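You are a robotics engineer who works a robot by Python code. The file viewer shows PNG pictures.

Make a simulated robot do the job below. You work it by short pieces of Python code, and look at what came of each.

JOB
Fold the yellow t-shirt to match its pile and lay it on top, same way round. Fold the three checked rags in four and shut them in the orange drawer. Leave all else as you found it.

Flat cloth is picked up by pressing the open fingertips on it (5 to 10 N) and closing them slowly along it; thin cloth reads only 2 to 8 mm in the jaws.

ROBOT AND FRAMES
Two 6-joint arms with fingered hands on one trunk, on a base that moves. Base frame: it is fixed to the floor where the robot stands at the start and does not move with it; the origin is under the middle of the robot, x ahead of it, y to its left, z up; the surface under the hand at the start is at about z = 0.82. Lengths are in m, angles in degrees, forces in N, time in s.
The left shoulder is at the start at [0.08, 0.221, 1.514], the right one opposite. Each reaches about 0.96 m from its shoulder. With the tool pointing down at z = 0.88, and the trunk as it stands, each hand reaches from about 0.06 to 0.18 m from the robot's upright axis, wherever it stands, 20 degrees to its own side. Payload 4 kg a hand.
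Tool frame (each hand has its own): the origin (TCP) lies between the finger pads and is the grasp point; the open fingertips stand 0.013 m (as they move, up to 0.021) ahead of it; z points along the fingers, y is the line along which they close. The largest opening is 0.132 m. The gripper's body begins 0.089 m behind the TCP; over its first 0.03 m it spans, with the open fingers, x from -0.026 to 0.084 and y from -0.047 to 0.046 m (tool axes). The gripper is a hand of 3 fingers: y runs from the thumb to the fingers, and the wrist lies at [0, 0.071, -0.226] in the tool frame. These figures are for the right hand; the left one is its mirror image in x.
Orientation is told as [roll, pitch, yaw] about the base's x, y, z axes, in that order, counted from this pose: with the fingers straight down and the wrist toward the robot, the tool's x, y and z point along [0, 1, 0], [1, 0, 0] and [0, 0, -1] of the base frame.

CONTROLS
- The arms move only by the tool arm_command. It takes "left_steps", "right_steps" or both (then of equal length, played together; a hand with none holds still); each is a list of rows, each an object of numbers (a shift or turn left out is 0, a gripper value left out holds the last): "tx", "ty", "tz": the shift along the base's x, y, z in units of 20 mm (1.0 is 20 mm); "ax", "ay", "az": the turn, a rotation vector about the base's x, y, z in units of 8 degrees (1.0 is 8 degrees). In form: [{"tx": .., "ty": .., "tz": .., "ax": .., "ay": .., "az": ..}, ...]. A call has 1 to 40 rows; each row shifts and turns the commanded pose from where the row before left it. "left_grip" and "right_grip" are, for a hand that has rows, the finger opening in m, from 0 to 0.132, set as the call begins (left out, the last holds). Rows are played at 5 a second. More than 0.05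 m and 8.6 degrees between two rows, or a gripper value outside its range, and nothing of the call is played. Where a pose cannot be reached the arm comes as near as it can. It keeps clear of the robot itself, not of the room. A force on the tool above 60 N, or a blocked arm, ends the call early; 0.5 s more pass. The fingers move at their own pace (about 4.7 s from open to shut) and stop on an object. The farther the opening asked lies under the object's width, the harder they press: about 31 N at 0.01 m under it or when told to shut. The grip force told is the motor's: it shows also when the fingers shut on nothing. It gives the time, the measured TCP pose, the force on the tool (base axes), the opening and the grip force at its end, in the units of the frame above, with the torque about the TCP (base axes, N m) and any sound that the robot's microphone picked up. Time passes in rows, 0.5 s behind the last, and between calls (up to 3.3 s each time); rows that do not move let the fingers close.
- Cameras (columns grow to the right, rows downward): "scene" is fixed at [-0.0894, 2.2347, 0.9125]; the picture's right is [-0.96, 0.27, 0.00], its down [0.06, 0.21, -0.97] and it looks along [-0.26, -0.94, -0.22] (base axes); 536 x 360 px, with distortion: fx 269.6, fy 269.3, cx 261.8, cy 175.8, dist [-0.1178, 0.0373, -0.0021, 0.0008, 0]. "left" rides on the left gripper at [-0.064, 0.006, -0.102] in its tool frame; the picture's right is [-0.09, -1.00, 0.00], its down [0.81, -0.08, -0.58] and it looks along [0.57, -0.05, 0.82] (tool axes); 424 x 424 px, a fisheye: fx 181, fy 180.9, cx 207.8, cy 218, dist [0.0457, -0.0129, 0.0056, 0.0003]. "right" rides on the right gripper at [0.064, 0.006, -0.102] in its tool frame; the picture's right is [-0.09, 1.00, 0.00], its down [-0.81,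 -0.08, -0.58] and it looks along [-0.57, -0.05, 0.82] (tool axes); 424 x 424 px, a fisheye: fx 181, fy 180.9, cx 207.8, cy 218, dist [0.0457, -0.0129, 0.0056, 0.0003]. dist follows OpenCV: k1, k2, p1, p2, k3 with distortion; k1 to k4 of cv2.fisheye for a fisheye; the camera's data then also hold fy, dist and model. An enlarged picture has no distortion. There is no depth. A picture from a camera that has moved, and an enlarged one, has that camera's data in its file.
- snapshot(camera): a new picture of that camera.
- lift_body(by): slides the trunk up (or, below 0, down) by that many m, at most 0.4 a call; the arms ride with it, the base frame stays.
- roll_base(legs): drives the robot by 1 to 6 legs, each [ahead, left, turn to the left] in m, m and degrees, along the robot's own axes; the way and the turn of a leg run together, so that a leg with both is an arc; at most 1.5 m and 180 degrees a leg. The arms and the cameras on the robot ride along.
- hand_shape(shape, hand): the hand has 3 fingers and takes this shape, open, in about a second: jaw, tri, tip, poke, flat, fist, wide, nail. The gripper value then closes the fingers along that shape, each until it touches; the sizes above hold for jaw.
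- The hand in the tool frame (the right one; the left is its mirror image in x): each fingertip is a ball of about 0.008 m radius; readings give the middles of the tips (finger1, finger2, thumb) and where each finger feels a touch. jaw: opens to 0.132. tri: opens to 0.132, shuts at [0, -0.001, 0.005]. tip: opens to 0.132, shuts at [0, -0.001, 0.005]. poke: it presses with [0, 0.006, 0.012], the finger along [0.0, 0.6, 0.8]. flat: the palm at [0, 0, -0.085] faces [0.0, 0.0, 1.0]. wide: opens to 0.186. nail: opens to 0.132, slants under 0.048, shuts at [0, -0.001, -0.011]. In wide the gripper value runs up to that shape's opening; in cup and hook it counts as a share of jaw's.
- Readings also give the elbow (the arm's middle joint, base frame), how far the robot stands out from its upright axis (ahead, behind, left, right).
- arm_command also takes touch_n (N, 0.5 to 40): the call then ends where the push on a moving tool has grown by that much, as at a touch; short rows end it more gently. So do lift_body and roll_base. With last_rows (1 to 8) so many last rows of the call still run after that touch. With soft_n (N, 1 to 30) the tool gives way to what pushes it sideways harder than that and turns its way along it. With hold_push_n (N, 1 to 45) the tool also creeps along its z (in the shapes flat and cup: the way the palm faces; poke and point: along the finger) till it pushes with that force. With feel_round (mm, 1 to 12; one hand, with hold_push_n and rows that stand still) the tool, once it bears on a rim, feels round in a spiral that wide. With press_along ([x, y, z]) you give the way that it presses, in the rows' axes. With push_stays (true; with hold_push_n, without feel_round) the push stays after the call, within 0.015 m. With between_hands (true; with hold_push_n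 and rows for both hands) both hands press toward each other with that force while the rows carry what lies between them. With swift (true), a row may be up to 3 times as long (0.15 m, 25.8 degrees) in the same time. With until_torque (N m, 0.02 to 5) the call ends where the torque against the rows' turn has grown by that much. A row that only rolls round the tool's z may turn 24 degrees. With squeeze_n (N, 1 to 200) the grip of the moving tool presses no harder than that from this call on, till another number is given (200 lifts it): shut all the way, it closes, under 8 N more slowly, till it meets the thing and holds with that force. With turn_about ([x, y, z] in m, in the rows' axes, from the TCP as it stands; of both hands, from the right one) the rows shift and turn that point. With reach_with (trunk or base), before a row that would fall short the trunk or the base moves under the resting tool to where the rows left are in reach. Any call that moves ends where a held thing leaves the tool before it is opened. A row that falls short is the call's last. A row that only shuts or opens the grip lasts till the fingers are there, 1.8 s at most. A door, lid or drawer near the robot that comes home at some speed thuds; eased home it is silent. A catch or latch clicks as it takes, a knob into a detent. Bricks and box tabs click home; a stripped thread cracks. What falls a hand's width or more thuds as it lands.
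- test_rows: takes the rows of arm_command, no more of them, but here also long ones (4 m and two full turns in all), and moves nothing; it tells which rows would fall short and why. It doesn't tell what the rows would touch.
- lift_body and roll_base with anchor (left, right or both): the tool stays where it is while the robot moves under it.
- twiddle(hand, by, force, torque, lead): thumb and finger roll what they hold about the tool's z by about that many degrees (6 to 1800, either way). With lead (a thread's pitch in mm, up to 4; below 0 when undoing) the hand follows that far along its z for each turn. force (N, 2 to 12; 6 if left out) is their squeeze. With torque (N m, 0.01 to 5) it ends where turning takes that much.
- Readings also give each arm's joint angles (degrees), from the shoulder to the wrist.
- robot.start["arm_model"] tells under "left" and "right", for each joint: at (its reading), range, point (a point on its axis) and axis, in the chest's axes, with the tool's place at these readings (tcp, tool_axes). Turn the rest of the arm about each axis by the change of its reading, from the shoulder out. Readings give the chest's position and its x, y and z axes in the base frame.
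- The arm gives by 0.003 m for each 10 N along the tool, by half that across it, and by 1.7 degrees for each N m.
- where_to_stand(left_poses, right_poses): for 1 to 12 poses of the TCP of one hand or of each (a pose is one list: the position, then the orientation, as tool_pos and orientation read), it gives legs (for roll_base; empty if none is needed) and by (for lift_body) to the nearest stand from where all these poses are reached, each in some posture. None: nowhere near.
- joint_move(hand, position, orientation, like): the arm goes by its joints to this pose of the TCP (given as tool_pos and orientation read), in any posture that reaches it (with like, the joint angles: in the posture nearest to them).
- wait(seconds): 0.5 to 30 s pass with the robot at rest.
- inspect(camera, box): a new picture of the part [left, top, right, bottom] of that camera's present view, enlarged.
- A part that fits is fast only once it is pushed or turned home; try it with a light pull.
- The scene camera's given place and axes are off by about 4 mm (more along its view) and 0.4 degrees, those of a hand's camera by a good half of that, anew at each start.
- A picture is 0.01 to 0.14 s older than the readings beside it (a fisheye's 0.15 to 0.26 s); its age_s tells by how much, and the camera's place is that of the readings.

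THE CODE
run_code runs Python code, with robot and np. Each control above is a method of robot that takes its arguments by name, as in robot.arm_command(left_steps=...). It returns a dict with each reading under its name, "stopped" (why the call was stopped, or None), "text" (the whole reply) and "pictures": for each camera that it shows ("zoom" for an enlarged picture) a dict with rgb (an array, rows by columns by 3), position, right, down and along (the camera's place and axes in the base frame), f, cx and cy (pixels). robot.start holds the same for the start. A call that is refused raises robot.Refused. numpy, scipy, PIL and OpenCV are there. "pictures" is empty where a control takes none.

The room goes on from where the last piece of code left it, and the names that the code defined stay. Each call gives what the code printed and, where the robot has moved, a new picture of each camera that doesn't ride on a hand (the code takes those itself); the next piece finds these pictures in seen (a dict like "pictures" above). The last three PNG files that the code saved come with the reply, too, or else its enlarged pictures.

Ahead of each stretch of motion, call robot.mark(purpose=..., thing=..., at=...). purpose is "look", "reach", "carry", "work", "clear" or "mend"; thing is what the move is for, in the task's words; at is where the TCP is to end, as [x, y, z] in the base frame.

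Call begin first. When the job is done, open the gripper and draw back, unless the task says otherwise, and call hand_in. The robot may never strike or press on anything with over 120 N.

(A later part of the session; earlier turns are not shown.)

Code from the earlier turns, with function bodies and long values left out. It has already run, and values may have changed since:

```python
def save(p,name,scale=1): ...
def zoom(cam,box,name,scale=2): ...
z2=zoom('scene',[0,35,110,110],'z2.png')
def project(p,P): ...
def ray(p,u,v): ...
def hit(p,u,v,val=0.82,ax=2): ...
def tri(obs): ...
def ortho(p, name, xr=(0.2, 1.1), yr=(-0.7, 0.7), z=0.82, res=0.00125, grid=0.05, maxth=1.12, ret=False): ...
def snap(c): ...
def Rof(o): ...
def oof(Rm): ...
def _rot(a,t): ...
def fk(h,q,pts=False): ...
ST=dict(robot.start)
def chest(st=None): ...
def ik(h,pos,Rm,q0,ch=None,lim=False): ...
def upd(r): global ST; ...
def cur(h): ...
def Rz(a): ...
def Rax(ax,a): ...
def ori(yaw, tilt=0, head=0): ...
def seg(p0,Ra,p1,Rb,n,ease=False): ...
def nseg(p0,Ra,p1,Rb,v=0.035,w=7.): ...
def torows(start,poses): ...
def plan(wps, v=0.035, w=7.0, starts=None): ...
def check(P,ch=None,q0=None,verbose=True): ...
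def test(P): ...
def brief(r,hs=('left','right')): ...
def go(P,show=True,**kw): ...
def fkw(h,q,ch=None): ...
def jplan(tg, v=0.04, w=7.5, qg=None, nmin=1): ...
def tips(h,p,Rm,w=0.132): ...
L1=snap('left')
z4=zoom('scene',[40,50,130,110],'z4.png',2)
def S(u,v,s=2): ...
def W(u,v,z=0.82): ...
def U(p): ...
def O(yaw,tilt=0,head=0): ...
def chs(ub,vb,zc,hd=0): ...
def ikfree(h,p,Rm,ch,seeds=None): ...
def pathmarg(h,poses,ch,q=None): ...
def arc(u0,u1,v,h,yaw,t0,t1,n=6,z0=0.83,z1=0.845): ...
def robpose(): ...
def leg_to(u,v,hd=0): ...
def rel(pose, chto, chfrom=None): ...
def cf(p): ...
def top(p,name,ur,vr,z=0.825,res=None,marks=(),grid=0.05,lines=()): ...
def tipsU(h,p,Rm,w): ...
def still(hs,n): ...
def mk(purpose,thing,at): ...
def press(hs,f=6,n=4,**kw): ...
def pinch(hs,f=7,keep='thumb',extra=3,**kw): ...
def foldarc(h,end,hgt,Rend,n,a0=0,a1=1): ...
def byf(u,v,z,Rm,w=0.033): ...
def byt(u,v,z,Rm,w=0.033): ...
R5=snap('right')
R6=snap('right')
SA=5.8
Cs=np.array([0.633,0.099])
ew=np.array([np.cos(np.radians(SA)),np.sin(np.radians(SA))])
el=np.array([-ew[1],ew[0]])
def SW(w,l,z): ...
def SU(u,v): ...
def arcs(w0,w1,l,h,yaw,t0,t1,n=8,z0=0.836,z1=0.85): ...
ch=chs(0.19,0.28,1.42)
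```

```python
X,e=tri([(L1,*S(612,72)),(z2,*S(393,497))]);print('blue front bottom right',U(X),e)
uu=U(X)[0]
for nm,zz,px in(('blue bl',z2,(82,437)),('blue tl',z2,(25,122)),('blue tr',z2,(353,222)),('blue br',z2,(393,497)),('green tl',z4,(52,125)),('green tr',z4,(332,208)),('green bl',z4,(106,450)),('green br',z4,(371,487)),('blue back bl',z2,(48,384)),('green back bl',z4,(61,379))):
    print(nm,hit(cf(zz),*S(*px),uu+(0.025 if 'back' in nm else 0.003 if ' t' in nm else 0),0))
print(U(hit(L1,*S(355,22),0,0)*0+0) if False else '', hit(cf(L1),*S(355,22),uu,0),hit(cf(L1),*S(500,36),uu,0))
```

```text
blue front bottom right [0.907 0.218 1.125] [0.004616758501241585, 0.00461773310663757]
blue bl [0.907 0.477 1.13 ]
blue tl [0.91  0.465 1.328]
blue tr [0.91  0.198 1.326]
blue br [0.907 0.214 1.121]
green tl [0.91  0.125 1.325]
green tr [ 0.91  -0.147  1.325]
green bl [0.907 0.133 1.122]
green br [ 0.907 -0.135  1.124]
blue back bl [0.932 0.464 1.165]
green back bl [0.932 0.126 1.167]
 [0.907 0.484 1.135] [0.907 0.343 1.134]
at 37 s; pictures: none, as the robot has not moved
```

```python
gl=(W(0.846,0.481,0.865),O(96));gr=(SW(0.172,0.03,0.865),O(-84))
mk('reach','yellow t-shirt (far sleeve and hem corner)',gl[0])
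r=upd(robot.roll_base(legs=[leg_to(0.19,0.28)]));brief(r);print(ST['robot x, y, heading'])
P=plan({'left':[gl],'right':[gr]},w=6);check(P)
r=go(P,left_grip=0.024,right_grip=0.026)
r=upd(robot.wait(seconds=0.5)) if ST['right_width']>0.03 else r
print(ST['right_width'],ST['right_fingertips'])
L6=snap('left');R6=snap('right')
top(L6,'a.png',(0.70,0.92),(0.37,0.59),marks=tipsU('left',*cur('left'),0.024),grid=0.02)
top(R6,'b.png',(0.66,0.88),(0.04,0.26),marks=tipsU('right',*cur('right'),0.026),grid=0.02)
save(L6,'l.png',2)
```

```text
t 38.7 stopped: None
  left [0.9261, 0.282, 0.9101] [-6.1, 13.8, 144.2] F [-0.2, -0.4, 0.4] w 0.0348 g 0.1 q [-2.0, 13.1, 0.0, 91.2, 17.5, -52.7, 151.6]
  right [0.7852, -0.0272, 0.9096] [3.7, 7.3, -164.8] F [0.5, -0.9, 0.6] w 0.1312 g 0.1 q [-4.9, 5.6, 0.0, 103.2, 14.3, -63.2, 156.6]
[0.2406, 0.2334, -11.3]
left n 12 min margin 24 at 11 end q [  6.  32.   0.  59.  40. -90.  91.] elbow end [0.587 0.415 1.123] elbow zmin 1.07
right n 12 min margin 18 at 11 end q [ -2.  26.   0.  69.  40. -96.  90.] elbow end [ 0.468 -0.027  1.099] elbow zmin 1.05
t 41.8 stopped: None
  left [0.9219, 0.3122, 0.8645] [0.0, 0.1, 84.9] F [-0.2, -0.1, 0.0] w 0.0245 g 0.1 q [5.5, 30.8, 0.0, 61.2, 40.2, -91.2, 91.5]
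  right [0.814, -0.0078, 0.8648] [-0.1, 0.1, -94.9] F [0.3, -0.2, 0.9] w 0.026 g 0.0 q [-2.1, 24.7, 0.0, 71.1, 40.4, -96.8, 90.7]
0.026 [[0.012, 0.0198, 0.005], [-0.0111, 0.0218, 0.0049], [-0.0003, -0.0229, 0.0036]]
at 42 s; pictures: scene, a.png, b.png, l.png
```

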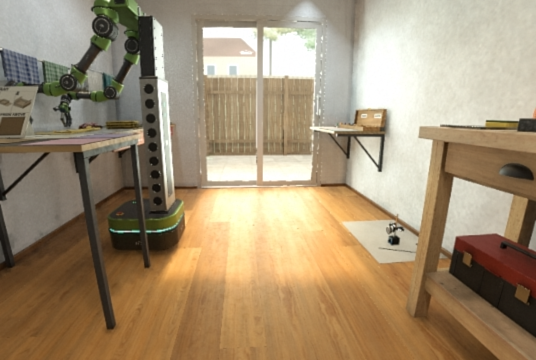

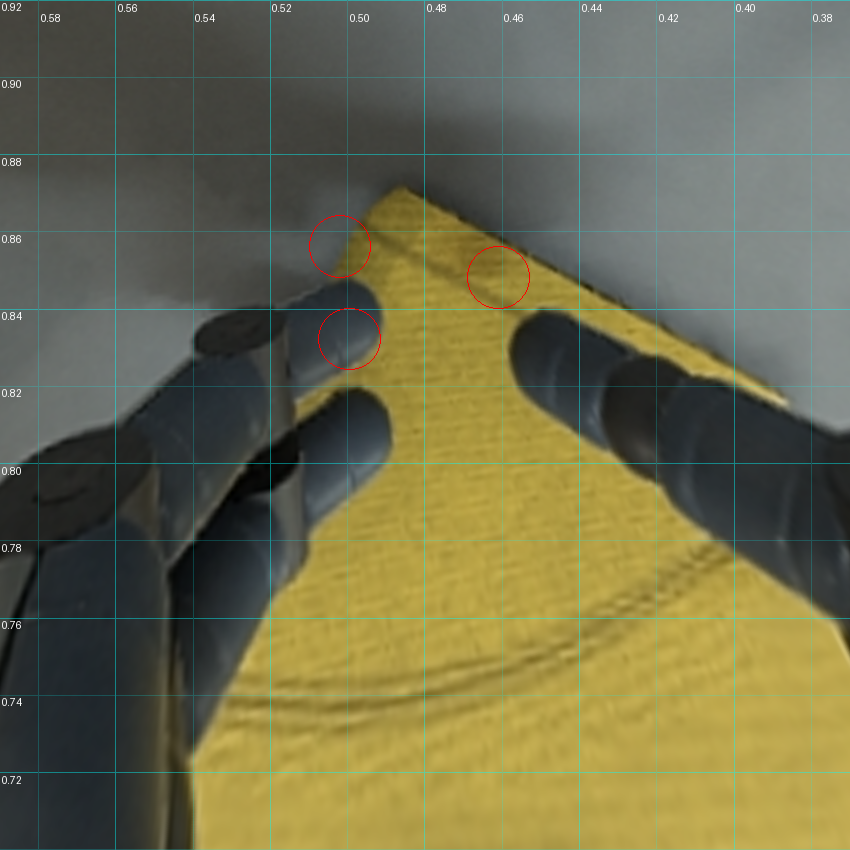

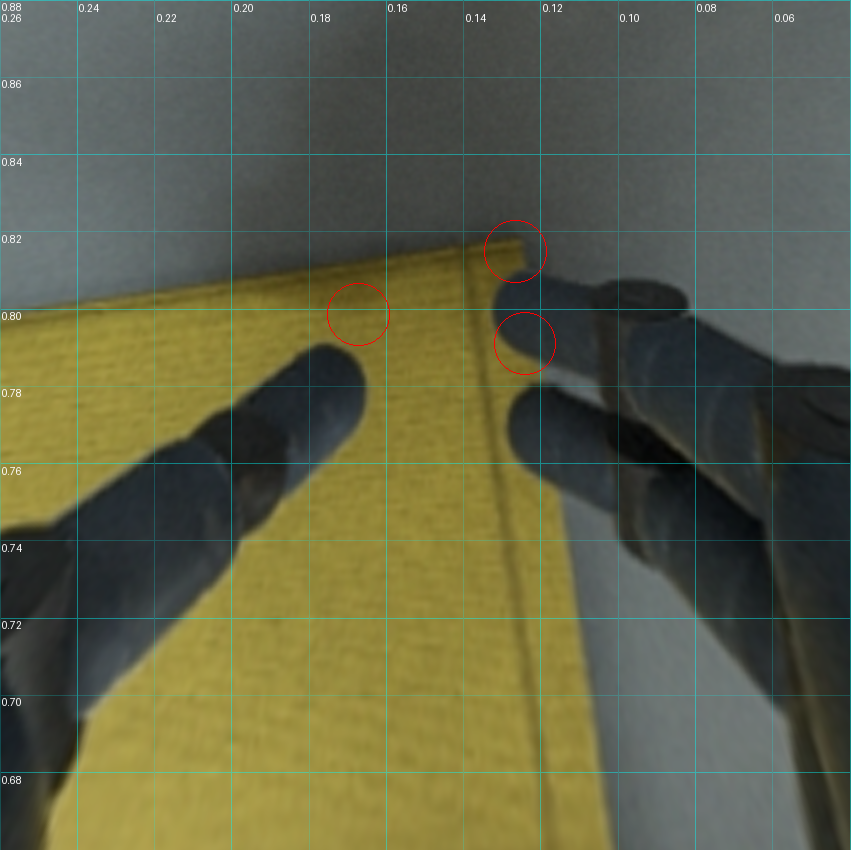

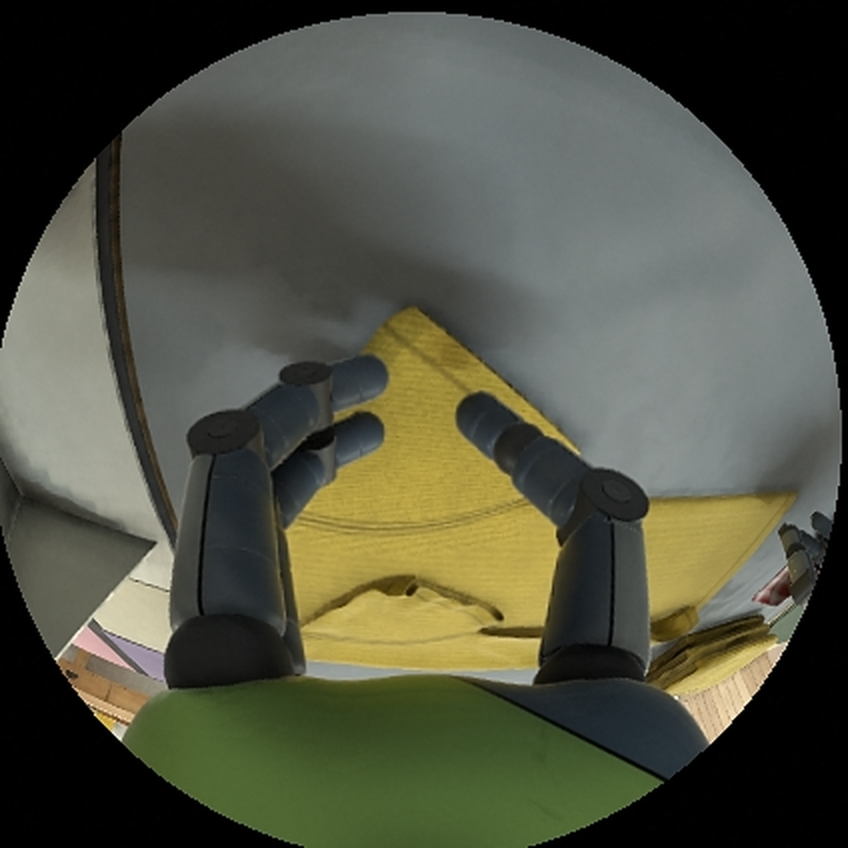

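```python
gl=(W(0.848,0.481,0.838),O(96));gr=(W(0.804,0.151,0.838),O(-84))
r=go(plan({'left':[gl],'right':[gr]},v=0.012))
r=press(['left','right'],7,5)
mk('work','yellow t-shirt (pinch far side)',cur('left')[0])
if min(ST['left_force'][2],ST['right_force'][2])>4:
    r=pinch(['left','right'],keep={'left':'none','right':'thumb'})
    print(ST['left_fingertips'],ST['right_fingertips'])
a=zoom('left',[140,130,290,280],'a.png');b=zoom('right',[130,130,280,280],'b.png')
```

```text
t 43.6 stopped: None
  left [0.9234, 0.3121, 0.8386] [0.0, 0.2, 84.9] F [0.2, 0.1, 0.1] w 0.0245 g 0.2 q [5.5, 31.8, 0.0, 55.3, 40.2, -87.4, 88.3]
  right [0.8182, -0.0043, 0.8385] [-0.1, 0.1, -95.0] F [0.1, 0.0, 0.8] w 0.026 g 0.1 q [-2.5, 25.6, 0.0, 65.3, 40.1, -92.8, 87.9]
t 44.8 stopped: None
  left [0.9237, 0.3117, 0.8355] [0.1, 0.2, 85.3] F [-0.9, 0.3, 6.4] w 0.025 g 0.1 q [5.4, 32.3, 0.0, 53.8, 40.3, -86.4, 88.0]
  right [0.8176, -0.0036, 0.8355] [0.0, 0.1, -94.9] F [-0.3, -0.8, 7.3] w 0.0264 g 0.0 q [-2.6, 25.7, 0.0, 64.4, 40.1, -92.2, 87.4]
  | left_mean force: [-0.42, 0.39, 4.08]
  | right_mean force: [-0.12, -0.69, 4.32]
t 47.1 stopped: None
  left [0.9234, 0.3117, 0.8353] [0.0, 0.2, 85.3] F [0.4, 0.1, 4.6] w 0.0 g 30.8 q [5.5, 32.1, 0.0, 54.1, 40.3, -86.5, 88.0]
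  right [0.8196, 0.0057, 0.8352] [-0.1, 0.2, -95.0] F [-0.5, -0.9, 6.4] w 0.0 g 31.2 q [-3.6, 25.8, 0.0, 64.2, 40.1, -91.5, 88.3]
  | left_mean force: [0.21, 0.43, 7.35]
  | right_mean force: [-0.58, -0.58, 7.78]
[[-0.0121, 0.0033, 0.0046], [0.0118, 0.0027, 0.0052], [0.0001, -0.0088, 0.0031]] [[0.0118, -0.0017, 0.0042], [-0.0129, 0.0062, 0.005], [-0.0001, -0.0042, 0.0036]]
at 47 s; pictures: scene, a.png, b.png
```

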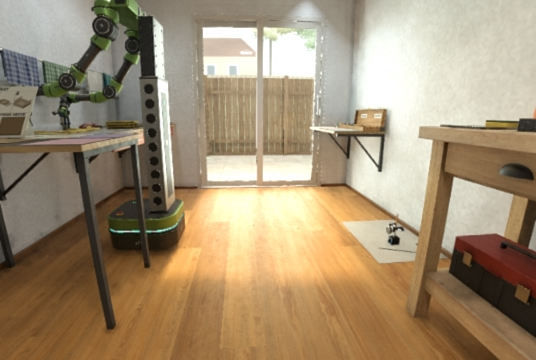

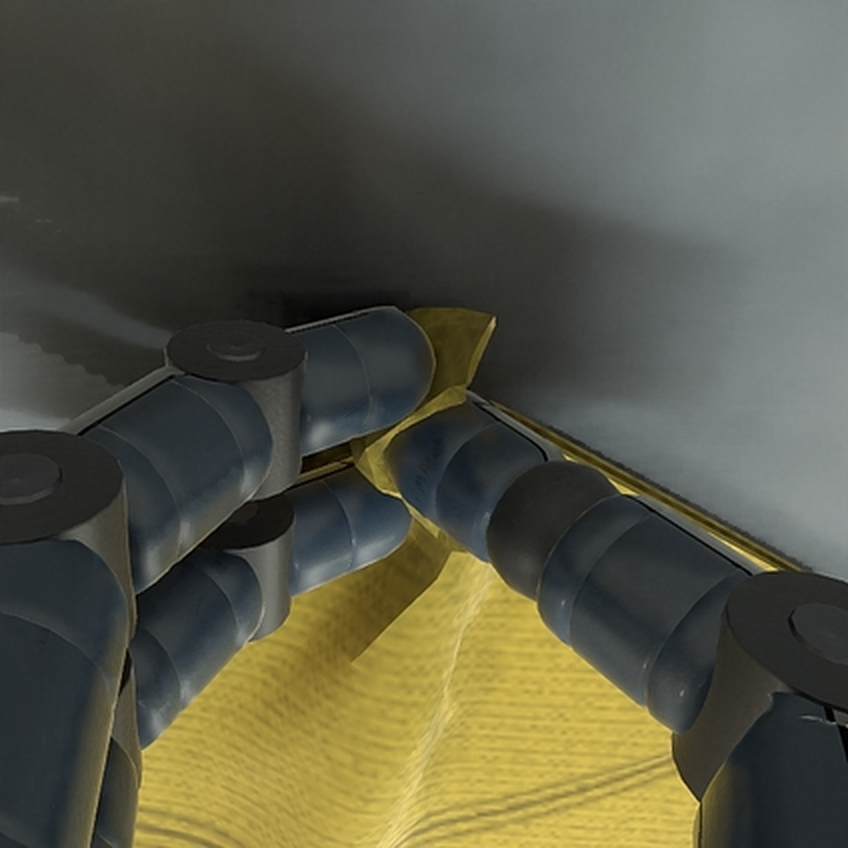

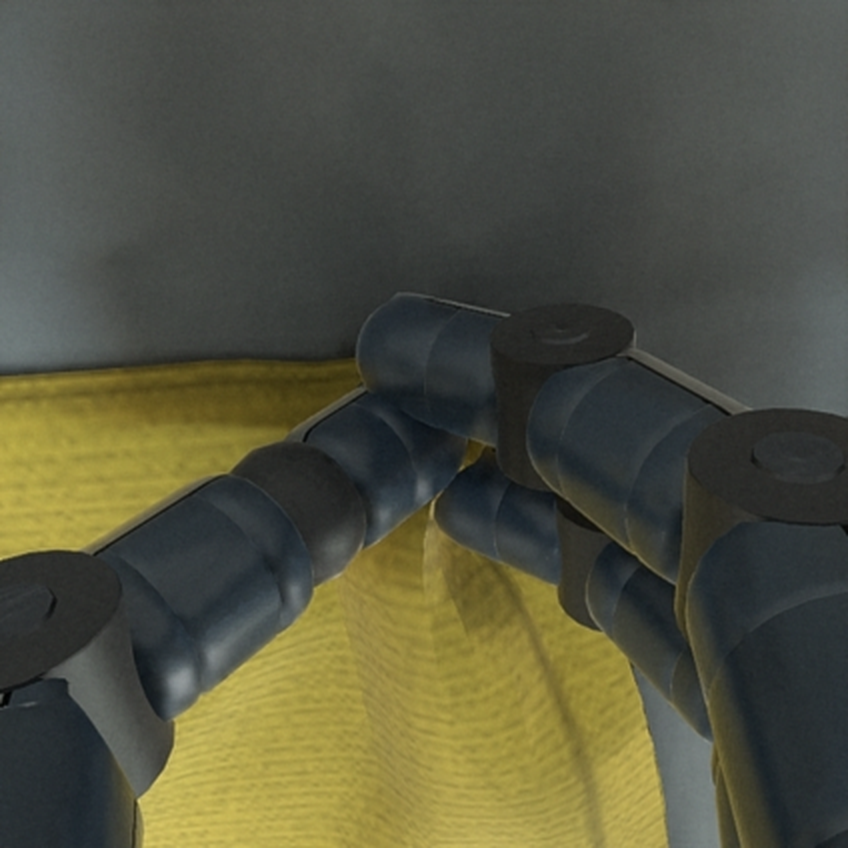

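```python
F={'left':foldarc('left',SW(-0.024,0.358,0.863),0.115,O(96,65,SA),24),'right':foldarc('right',SW(0.053,0.042,0.853),0.048,O(-84,65,SA),24)}
check(F)
mk('work','yellow t-shirt (fold far side in)',F['left'][-1][0])
r=go({h:F[h][:11] for h in F})
L7=snap('left');R7=snap('right');save(L7,'l.png',2);save(R7,'r.png',2);b=zoom('scene',[30,90,120,150],'b.png')
```

```text
left n 24 min margin 16 at 15 end q [  4. -41.   0. 110.  85. -39.   8.] elbow end [0.145 0.462 1.111] elbow zmin 1.04
right n 24 min margin 24 at 0 end q [ -0. -23.   0. 100.  75. -47.  17.] elbow end [0.167 0.023 1.06 ] elbow zmin 1.04
t 50.1 stopped: None
  left [0.8037, 0.3221, 0.9593] [-29.9, 0.1, 85.4] F [-0.4, -0.1, 0.0] w 0.0 g 30.6 q [5.0, -3.9, 0.0, 119.2, 39.6, -85.6, 87.9]
  right [0.7652, 0.0095, 0.8875] [30.0, -0.3, -95.1] F [0.7, 0.0, 1.3] w 0.0 g 30.9 q [-2.7, -1.1, 0.0, 103.9, 42.3, -79.0, 76.3]
at 51 s; pictures: scene, l.png, r.png, b.png
```

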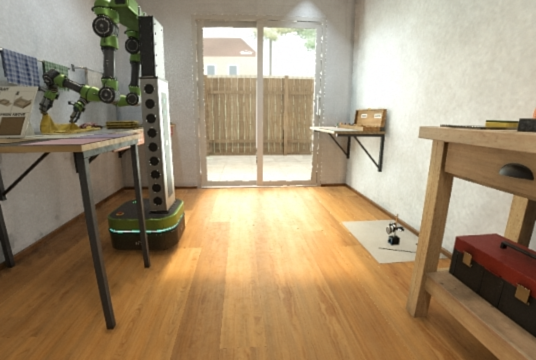

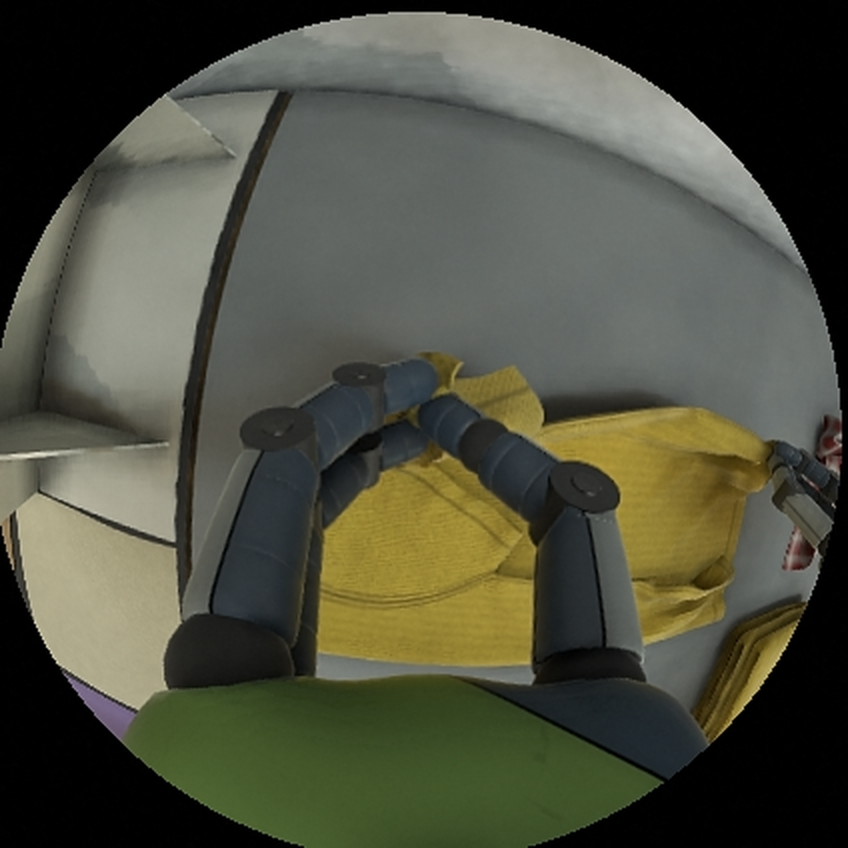

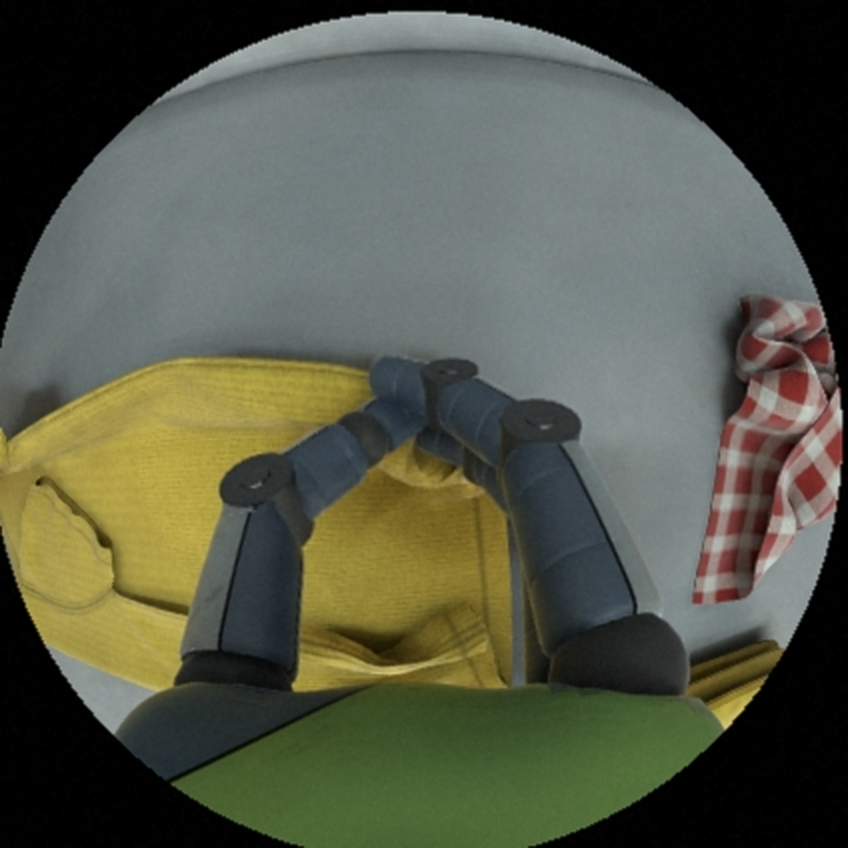

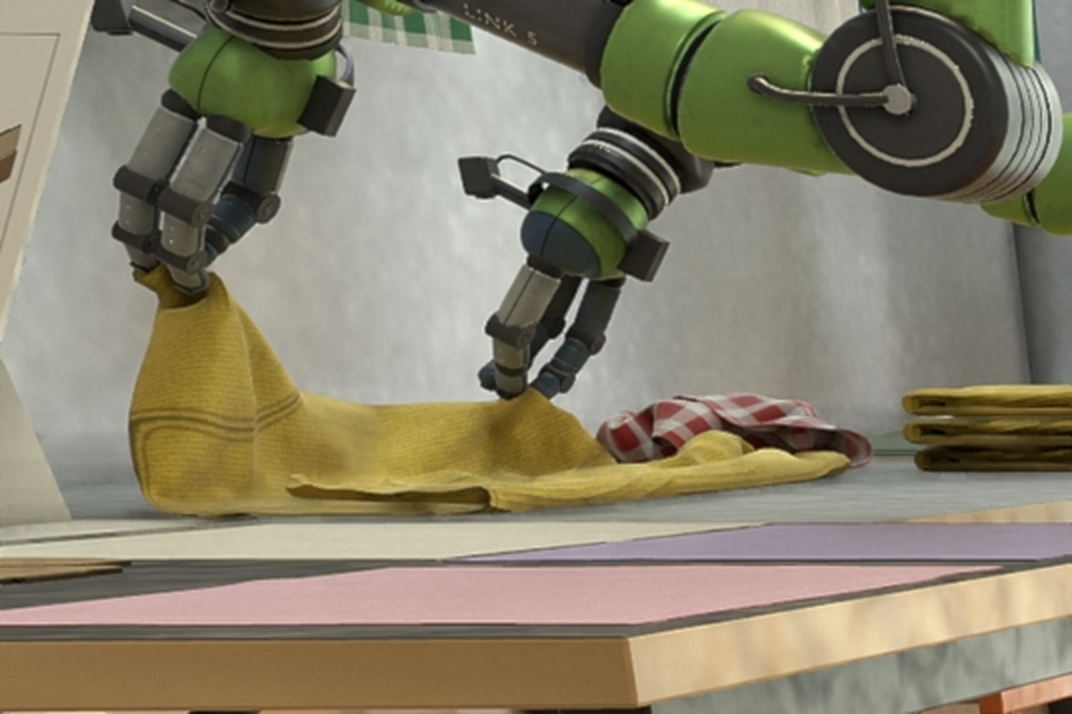

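```python
r=go({h:F[h][11:20] for h in F})
def sl(w): return [U(SW(w,-0.05,0))[:2],U(SW(w,0.55,0))[:2]]
ln=[sl(-0.0975),sl(0),sl(0.0975)]
L7=snap('left');R7=snap('right')
top(L7,'a.png',(0.45,0.85),(0.25,0.65),z=0.828,lines=ln);top(R7,'b.png',(0.48,0.88),(0.02,0.42),z=0.828,lines=ln)
b=zoom('scene',[30,90,120,150],'c.png')
```

```text
t 53.0 stopped: None
  left [0.6658, 0.3347, 0.9187] [-54.1, 0.0, 84.8] F [-0.8, -0.3, 0.5] w 0.0 g 30.8 q [4.1, -39.4, 0.0, 126.4, 56.5, -48.7, 46.3]
  right [0.7045, 0.0146, 0.8762] [53.9, -0.2, -94.8] F [0.9, -1.0, 1.9] w 0.0 g 31.3 q [-0.6, -20.6, 0.0, 109.2, 57.9, -55.5, 43.2]
at 53 s; pictures: scene, a.png, b.png, c.png
```

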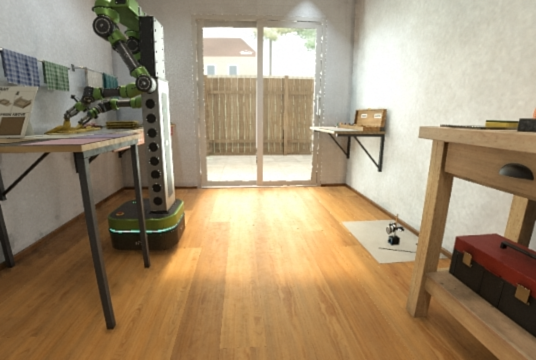

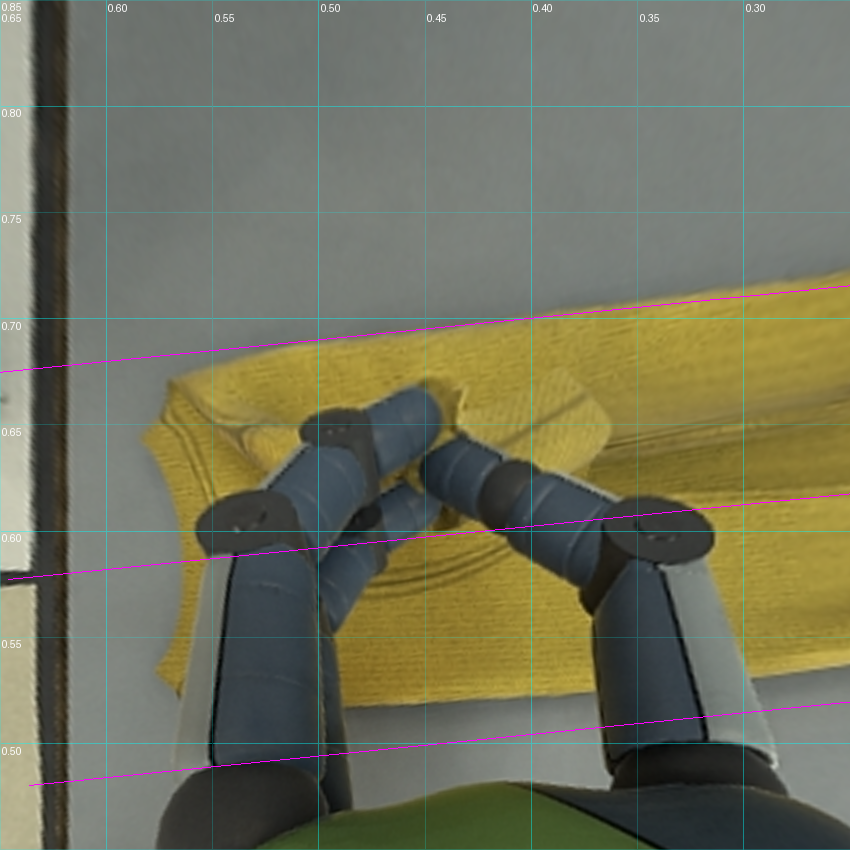

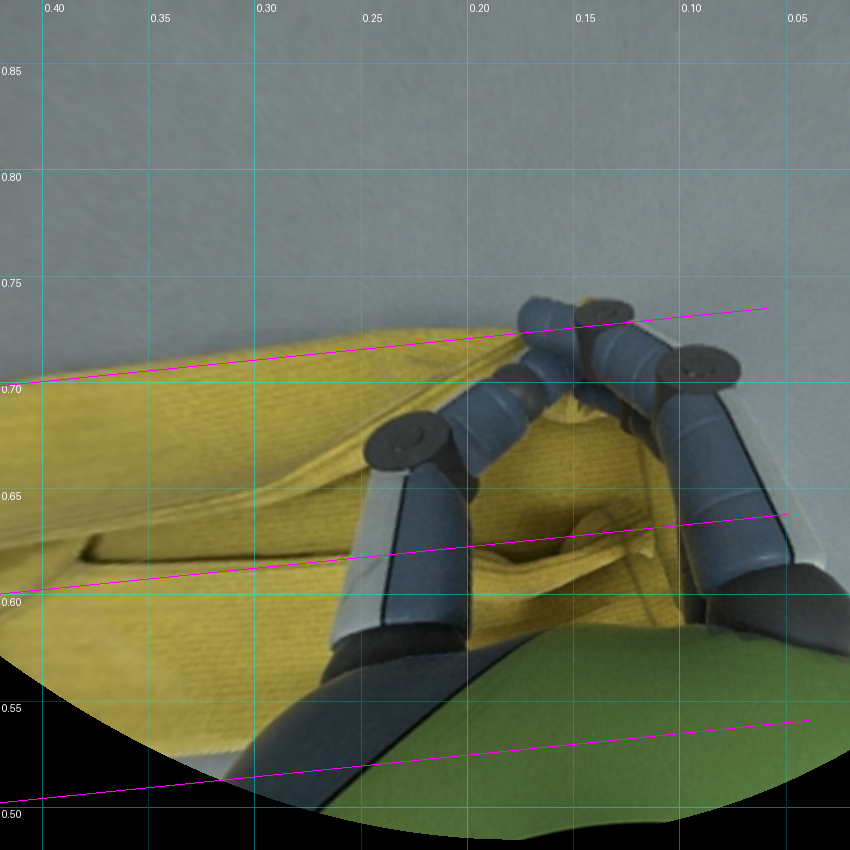

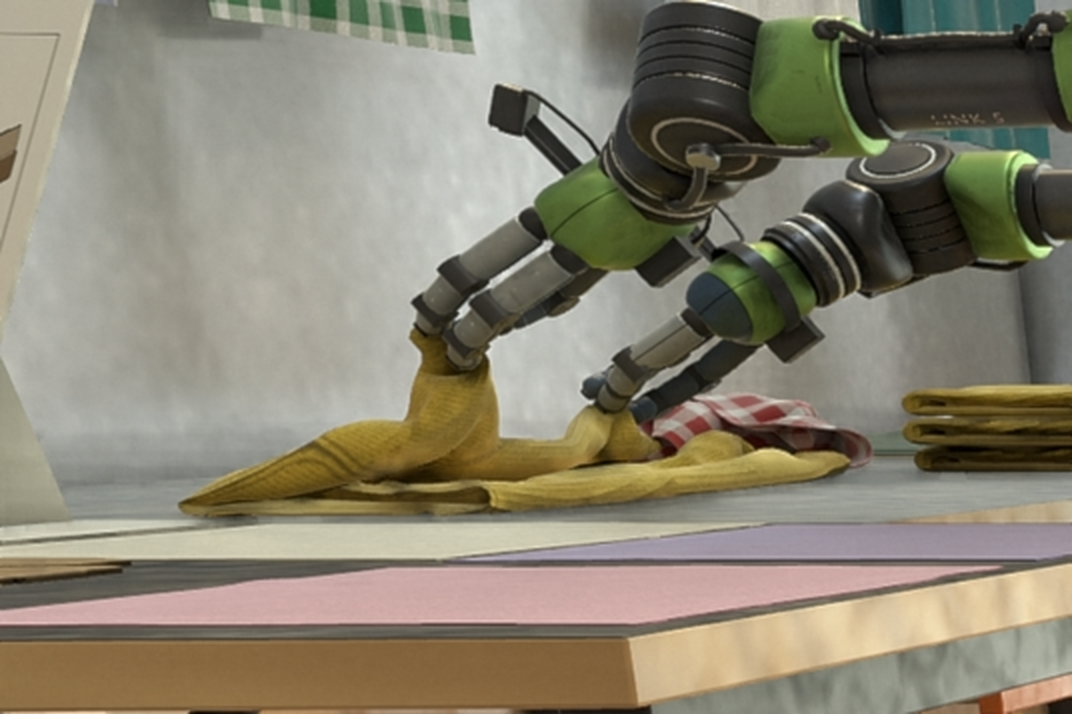

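```python
def circ(wc,r,a,l,yaw,t): return (SW(wc+r*np.cos(np.radians(a)),l,0.828+r*np.sin(np.radians(a))),O(yaw,t,SA))
back=[(132,50,0.124),(118,46,0.123),(104,42,0.122),(90,38,0.121),(78,36,0.12),(72,35,0.118)]
fwd=[(78,37,0.117),(90,41,0.116),(102,46,0.116),(114,50,0.116),(126,54,0.116),(138,58,0.117),(148,61,0.118),(157,64,0.12),(163,65,0.121)]
rb=[(128,0.06),(116,0.055),(102,0.05),(88,0.048),(75,0.047),(68,0.047)]
rf=[(72,0.047),(82,0.046),(93,0.046),(104,0.046),(115,0.046),(125,0.046),(134,0.046),(141,0.046),(147,0.047)]
P={'left':[circ(0.110,r_,a,0.358,96,t) for a,t,r_ in back+fwd],'right':[circ(0.112,r_,a,0.042,-84,t) for (a,r_),(_,t,_) in zip(rb+rf,back+fwd)]}
check(P)
mk('mend','yellow t-shirt (widen far fold)',P['left'][-1][0])
r=go(P)
L7=snap('left');R7=snap('right')
top(L7,'a.png',(0.45,0.85),(0.25,0.65),z=0.83,lines=ln);top(R7,'b.png',(0.48,0.88),(0.02,0.42),z=0.83,lines=ln)
b=zoom('scene',[30,90,120,150],'c.png')
```

```text
left n 15 min margin 20 at 1 end q [  4. -38.   0. 110.  82. -39.  11.] elbow end [0.158 0.459 1.101] elbow zmin 1.04
right n 15 min margin 39 at 0 end q [ -1. -20.   0.  98.  75. -47.  19.] elbow end [0.184 0.019 1.054] elbow zmin 1.04
t 57.5 stopped: None
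  left [0.6674, 0.3348, 0.8628] [-65.0, 0.4, 85.2] F [-0.5, 0.6, 1.0] w 0.0 g 31.1 q [3.5, -38.1, 0.0, 109.7, 83.1, -38.2, 10.6]
  right [0.7173, 0.0131, 0.8533] [65.0, -0.1, -95.0] F [1.1, -0.9, 2.5] w 0.0 g 30.8 q [-0.3, -19.9, 0.0, 98.3, 74.8, -47.1, 18.3]
at 57 s; pictures: scene, a.png, b.png, c.png
```

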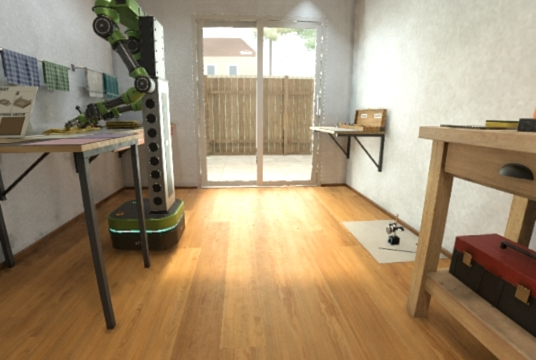

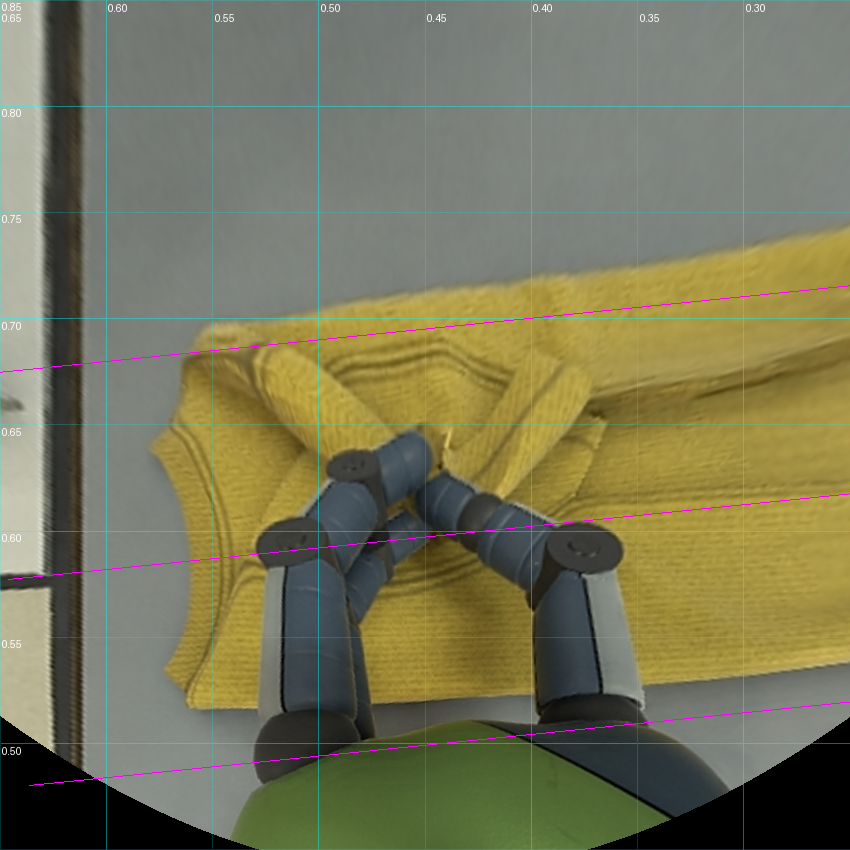

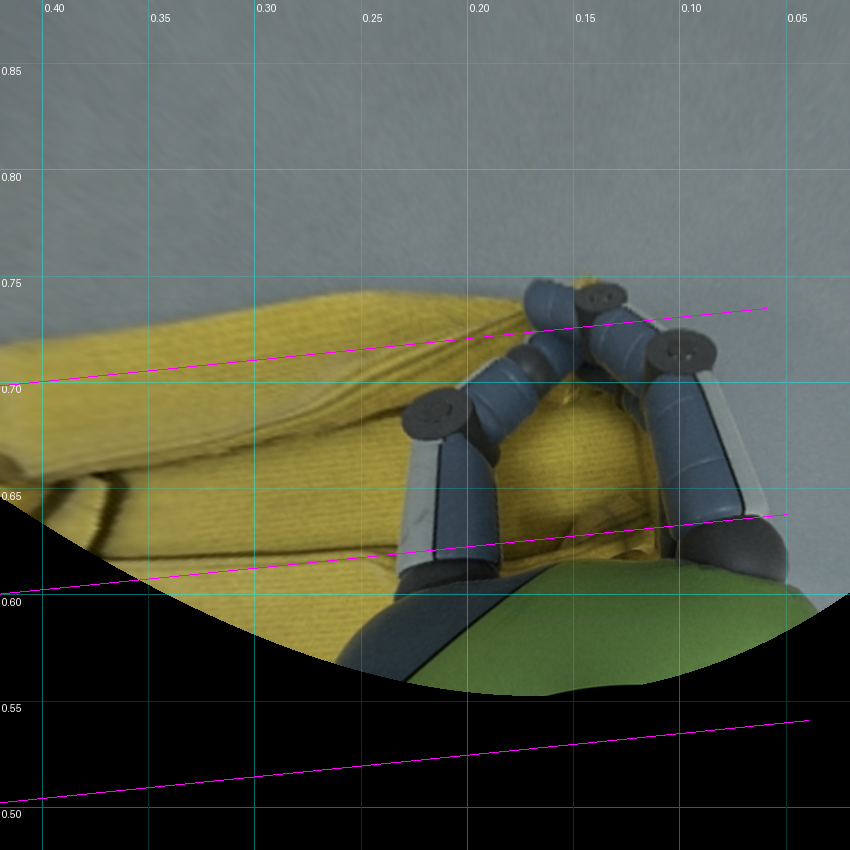

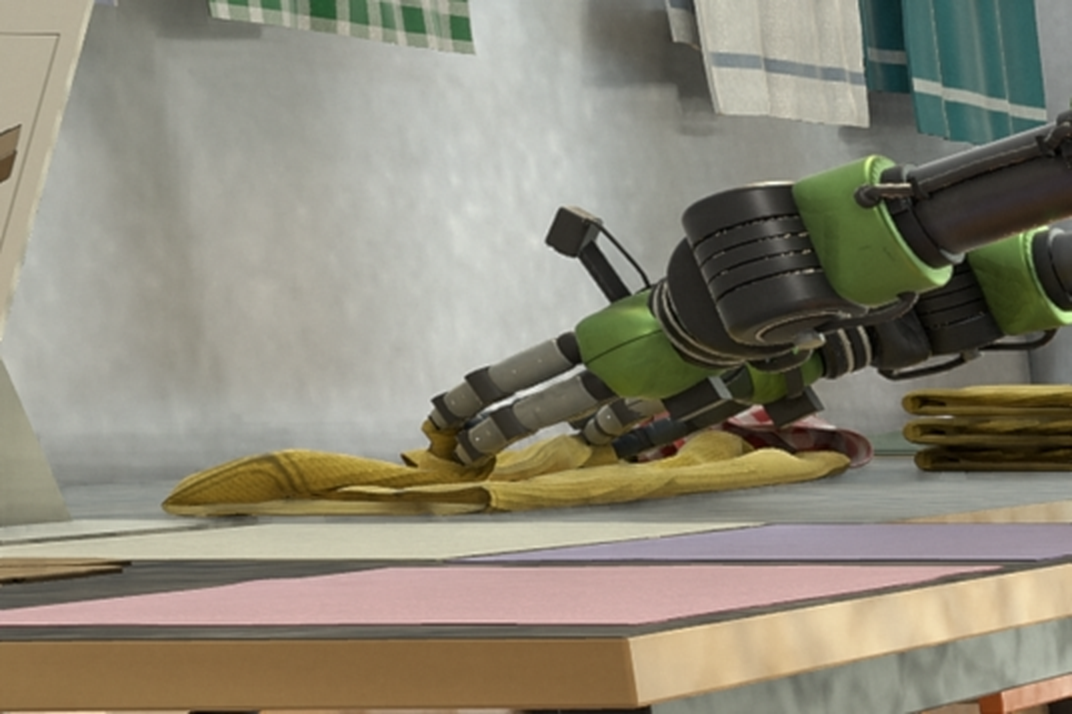

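```python
mk('work','yellow t-shirt (lay far flap flat)',SW(-0.028,0.358,0.858))
r=go(plan({'left':[(SW(-0.028,0.358,0.858),O(96,65,SA))],'right':[(SW(0.061,0.040,0.853),O(-84,65,SA))]},v=0.007))
mk('clear','yellow t-shirt',SW(-0.03,0.36,0.98))
P={h:[cur(h)]*4 for h in('left','right')}
P2=plan({'left':[(SW(-0.05,0.358,0.89),O(96,58,SA)),(SW(-0.03,0.36,0.98),O(96,40,SA))],'right':[(SW(0.04,0.04,0.885),O(-84,58,SA)),(SW(0.02,0.06,0.98),O(-84,40,SA))]},v=0.02)
P={h:P[h]+P2[h] for h in P};check(P)
r=go(P,left_grip=0.034,right_grip=0.034)
L8=snap('left');R8=snap('right')
top(L8,'a.png',(0.35,0.95),(0.05,0.65),z=0.83,lines=ln);top(R8,'b.png',(0.35,0.95),(0.0,0.60),z=0.83,lines=ln)
b=zoom('scene',[30,90,120,150],'c.png')
```

```text
t 58.8 stopped: None
  left [0.6437, 0.3369, 0.8582] [-65.0, 0.0, 84.7] F [-0.2, 0.0, 1.0] w 0.0 g 31.2 q [3.5, -41.0, 0.0, 109.8, 86.1, -38.2, 6.1]
  right [0.7042, 0.0114, 0.853] [65.0, -0.1, -95.0] F [1.3, -0.1, 1.7] w 0.0 g 30.5 q [0.7, -21.7, 0.0, 99.5, 75.4, -47.9, 17.1]
left n 11 min margin 5 at 10 end q [  5. -36.   0. 142.  43. -71.  74.] elbow end [0.166 0.454 1.095] elbow zmin 1.10
right n 11 min margin 15 at 10 end q [ -5. -19.   0. 132.  42. -78.  78.] elbow end [0.187 0.011 1.053] elbow zmin 1.05
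t 62.4 stopped: None
  left [0.6423, 0.3386, 0.9802] [-40.0, 0.0, 85.5] F [-0.3, -0.4, 0.2] w 0.0347 g 0.2 q [4.3, -37.0, 0.0, 142.5, 41.6, -70.1, 75.3]
  right [0.6656, 0.0354, 0.9803] [40.0, -0.3, -95.2] F [0.7, -1.2, 1.6] w 0.033 g 0.1 q [-5.0, -19.5, 0.0, 132.6, 41.4, -77.7, 78.4]
at 62 s; pictures: scene, a.png, b.png, c.png
```

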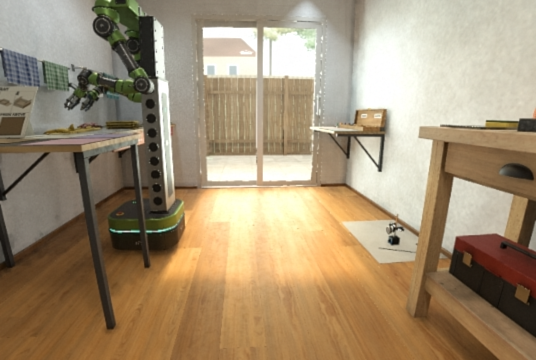

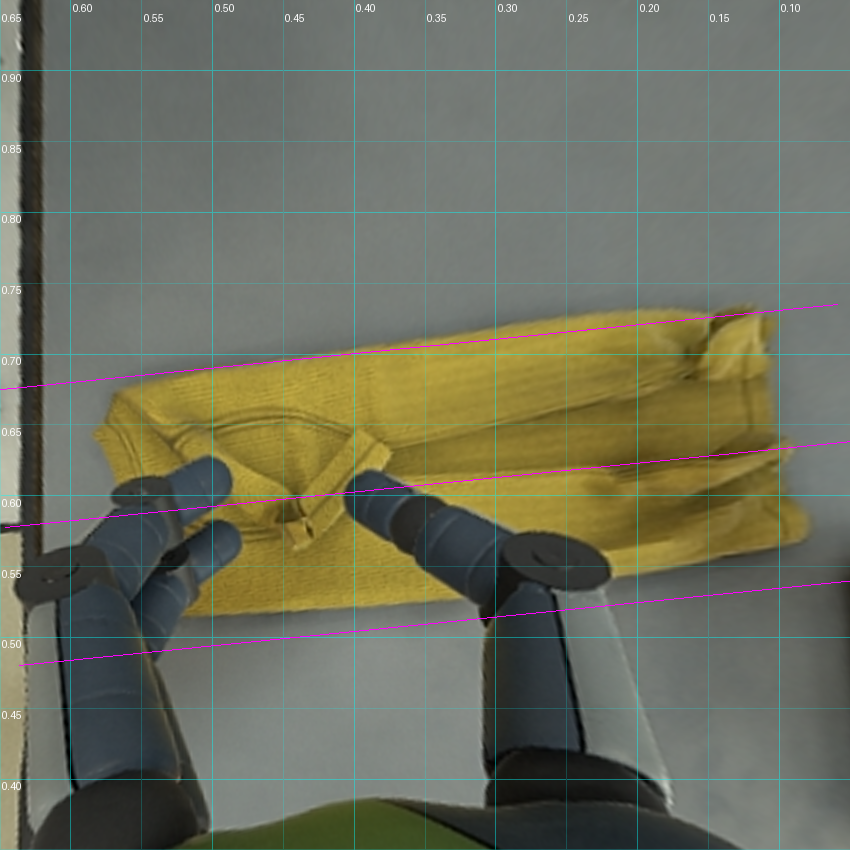

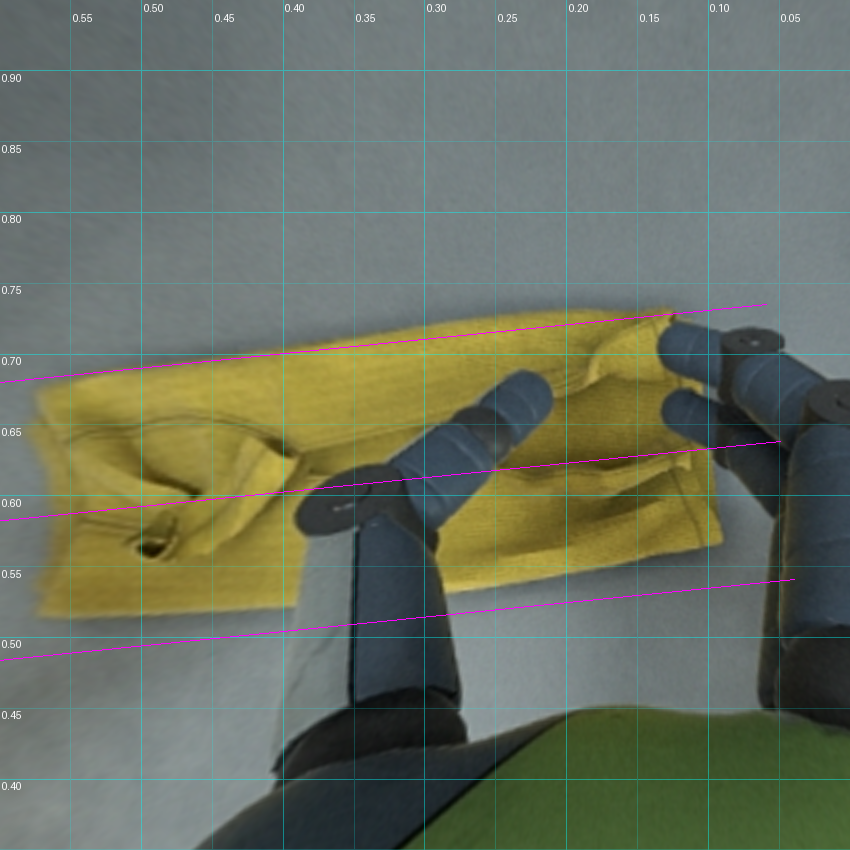

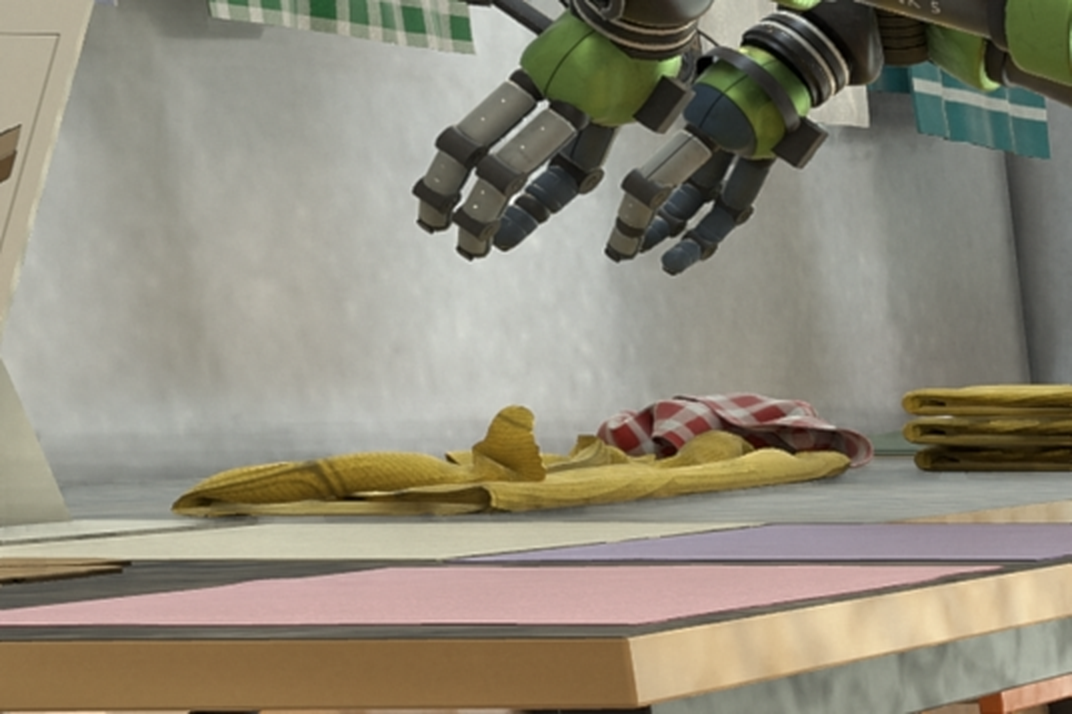

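```python
def segd(a,b,c,d):
    s=np.linspace(0,1,9)[:,None];A=a+(b-a)*s;B=c+(d-c)*s
    return np.sqrt(((A[:,None]-B[None])**2).sum(-1)).min()
def caps(h,q,ch):
    c,C=ch;p,Rm,Pj,A=fk(h,q,True);T=lambda x:C@x+c;sx=1 if h=='right' else -1
    t=lambda *v:T(p+Rm@np.array([v[0]*sx,v[1],v[2]]))
    return [(T(Pj[1]),T(Pj[2]),0.055),(T(Pj[2]),T(Pj[4]),0.045),(T(Pj[4]-0.03*A[4]),T(Pj[4]+0.03*A[4]),0.058),(T(Pj[4]),t(0,0.01,-0.13),0.04),
            (t(0,-0.02,-0.11),t(0,0.02,-0.11),0.032),(t(-0.035,0,-0.115),t(0.072,0.006,-0.11),0.018),(t(0,0.035,-0.08),t(0,0.035,-0.03),0.022),(t(0,-0.035,-0.08),t(0,-0.035,-0.03),0.014),(t(0,0,-0.01),t(0,0,0),0.02)]
def armgap(ql,qr,ch):
    return min(segd(a,b,c,d)-r1-r2 for a,b,r1 in caps('left',ql,ch) for c,d,r2 in caps('right',qr,ch))
SIGN=[(W(0.58,0.674,1.085),W(0.80,0.674,1.085)),(W(0.80,0.674,1.085),W(0.985,0.674,1.085)),(W(0.58,0.674,1.085),W(0.58,0.825,0.82))]
def signgap(h,q,ch): return min(segd(a,b,c,d)-r1 for a,b,r1 in caps(h,q,ch) for c,d in SIGN)
def half(w,l0,l1,hg,yaw,t,n=10):
    out=[]
    for s in np.linspace(0,1,n+1):
        out.append((SW(w,l0+(l1-l0)*s,0.84+0.025*s+hg*np.sin(np.pi*s)),O(yaw,t[0]+(t[1]-t[0])*min(1,2*s)+(t[2]-t[1])*max(0,2*s-1),SA)))
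    return out
for ub,vb,hd in((0.19,0.28,0),(0.14,0.28,0),(0.16,0.25,15),(0.14,0.22,20),(0.14,0.25,25)):
  for zc in (1.42,1.48):
    ch=chs(ub,vb,zc,hd)
    m1,q1=pathmarg('left',half(-0.05,0.025,0.46,0.15,96,(15,35,35)),ch);m2,q2=pathmarg('right',half(0.08,0.025,0.46,0.15,-84,(0,20,10)),ch)
    if q1 is None or q2 is None: print(ub,vb,hd,zc,m1,m2);continue
    print(ub,vb,hd,zc,int(m1),int(m2),np.array([armgap(a,b,ch) for a,b in zip(q1,q2)]),'sign %.3f %.3f'%(signgap('left',q1[-1],ch),signgap('right',q2[-1],ch)))
a=zoom('right',[130,150,290,310],'a.png')
top(a,'b.png',(0.53,0.77),(0.05,0.29),z=0.832,grid=0.02)
```

```text
0.19 0.28 0 1.42 1 15 [0.004 0.021 0.024 0.027 0.031 0.03  0.035 0.04  0.042 0.045 0.048] sign 0.128 0.109
0.19 0.28 0 1.48 10 23 [0.009 0.021 0.024 0.027 0.031 0.03  0.035 0.04  0.042 0.045 0.048] sign 0.124 0.108
0.14 0.28 0 1.42 6 17 [0.002 0.021 0.024 0.027 0.031 0.03  0.035 0.04  0.042 0.045 0.048] sign 0.132 0.108
0.14 0.28 0 1.48 15 20 [0.011 0.02  0.024 0.027 0.031 0.03  0.035 0.04  0.042 0.045 0.047] sign 0.128 0.106
0.16 0.25 15 1.42 11 15 [0.002 0.021 0.024 0.027 0.031 0.03  0.035 0.04  0.042 0.045 0.047] sign 0.133 0.110
0.16 0.25 15 1.48 19 22 [0.004 0.021 0.024 0.027 0.031 0.03  0.035 0.04  0.042 0.045 0.048] sign 0.129 0.109
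0.14 0.22 20 1.42 15 16 [0.01  0.021 0.024 0.027 0.031 0.03  0.035 0.04  0.042 0.045 0.048] sign 0.133 0.110
0.14 0.22 20 1.48 23 24 [0.011 0.021 0.024 0.027 0.031 0.03  0.035 0.04  0.042 0.045 0.048] sign 0.129 0.108
0.14 0.25 25 1.42 19 12 [-0.012  0.015  0.017  0.021  0.031  0.03   0.035  0.04   0.042  0.045  0.048] sign 0.135 0.110
0.14 0.25 25 1.48 26 20 [-0.011  0.009  0.024  0.027  0.031  0.03   0.035  0.04   0.042  0.045  0.048] sign 0.131 0.109
at 62 s; pictures: a.png, b.png
```

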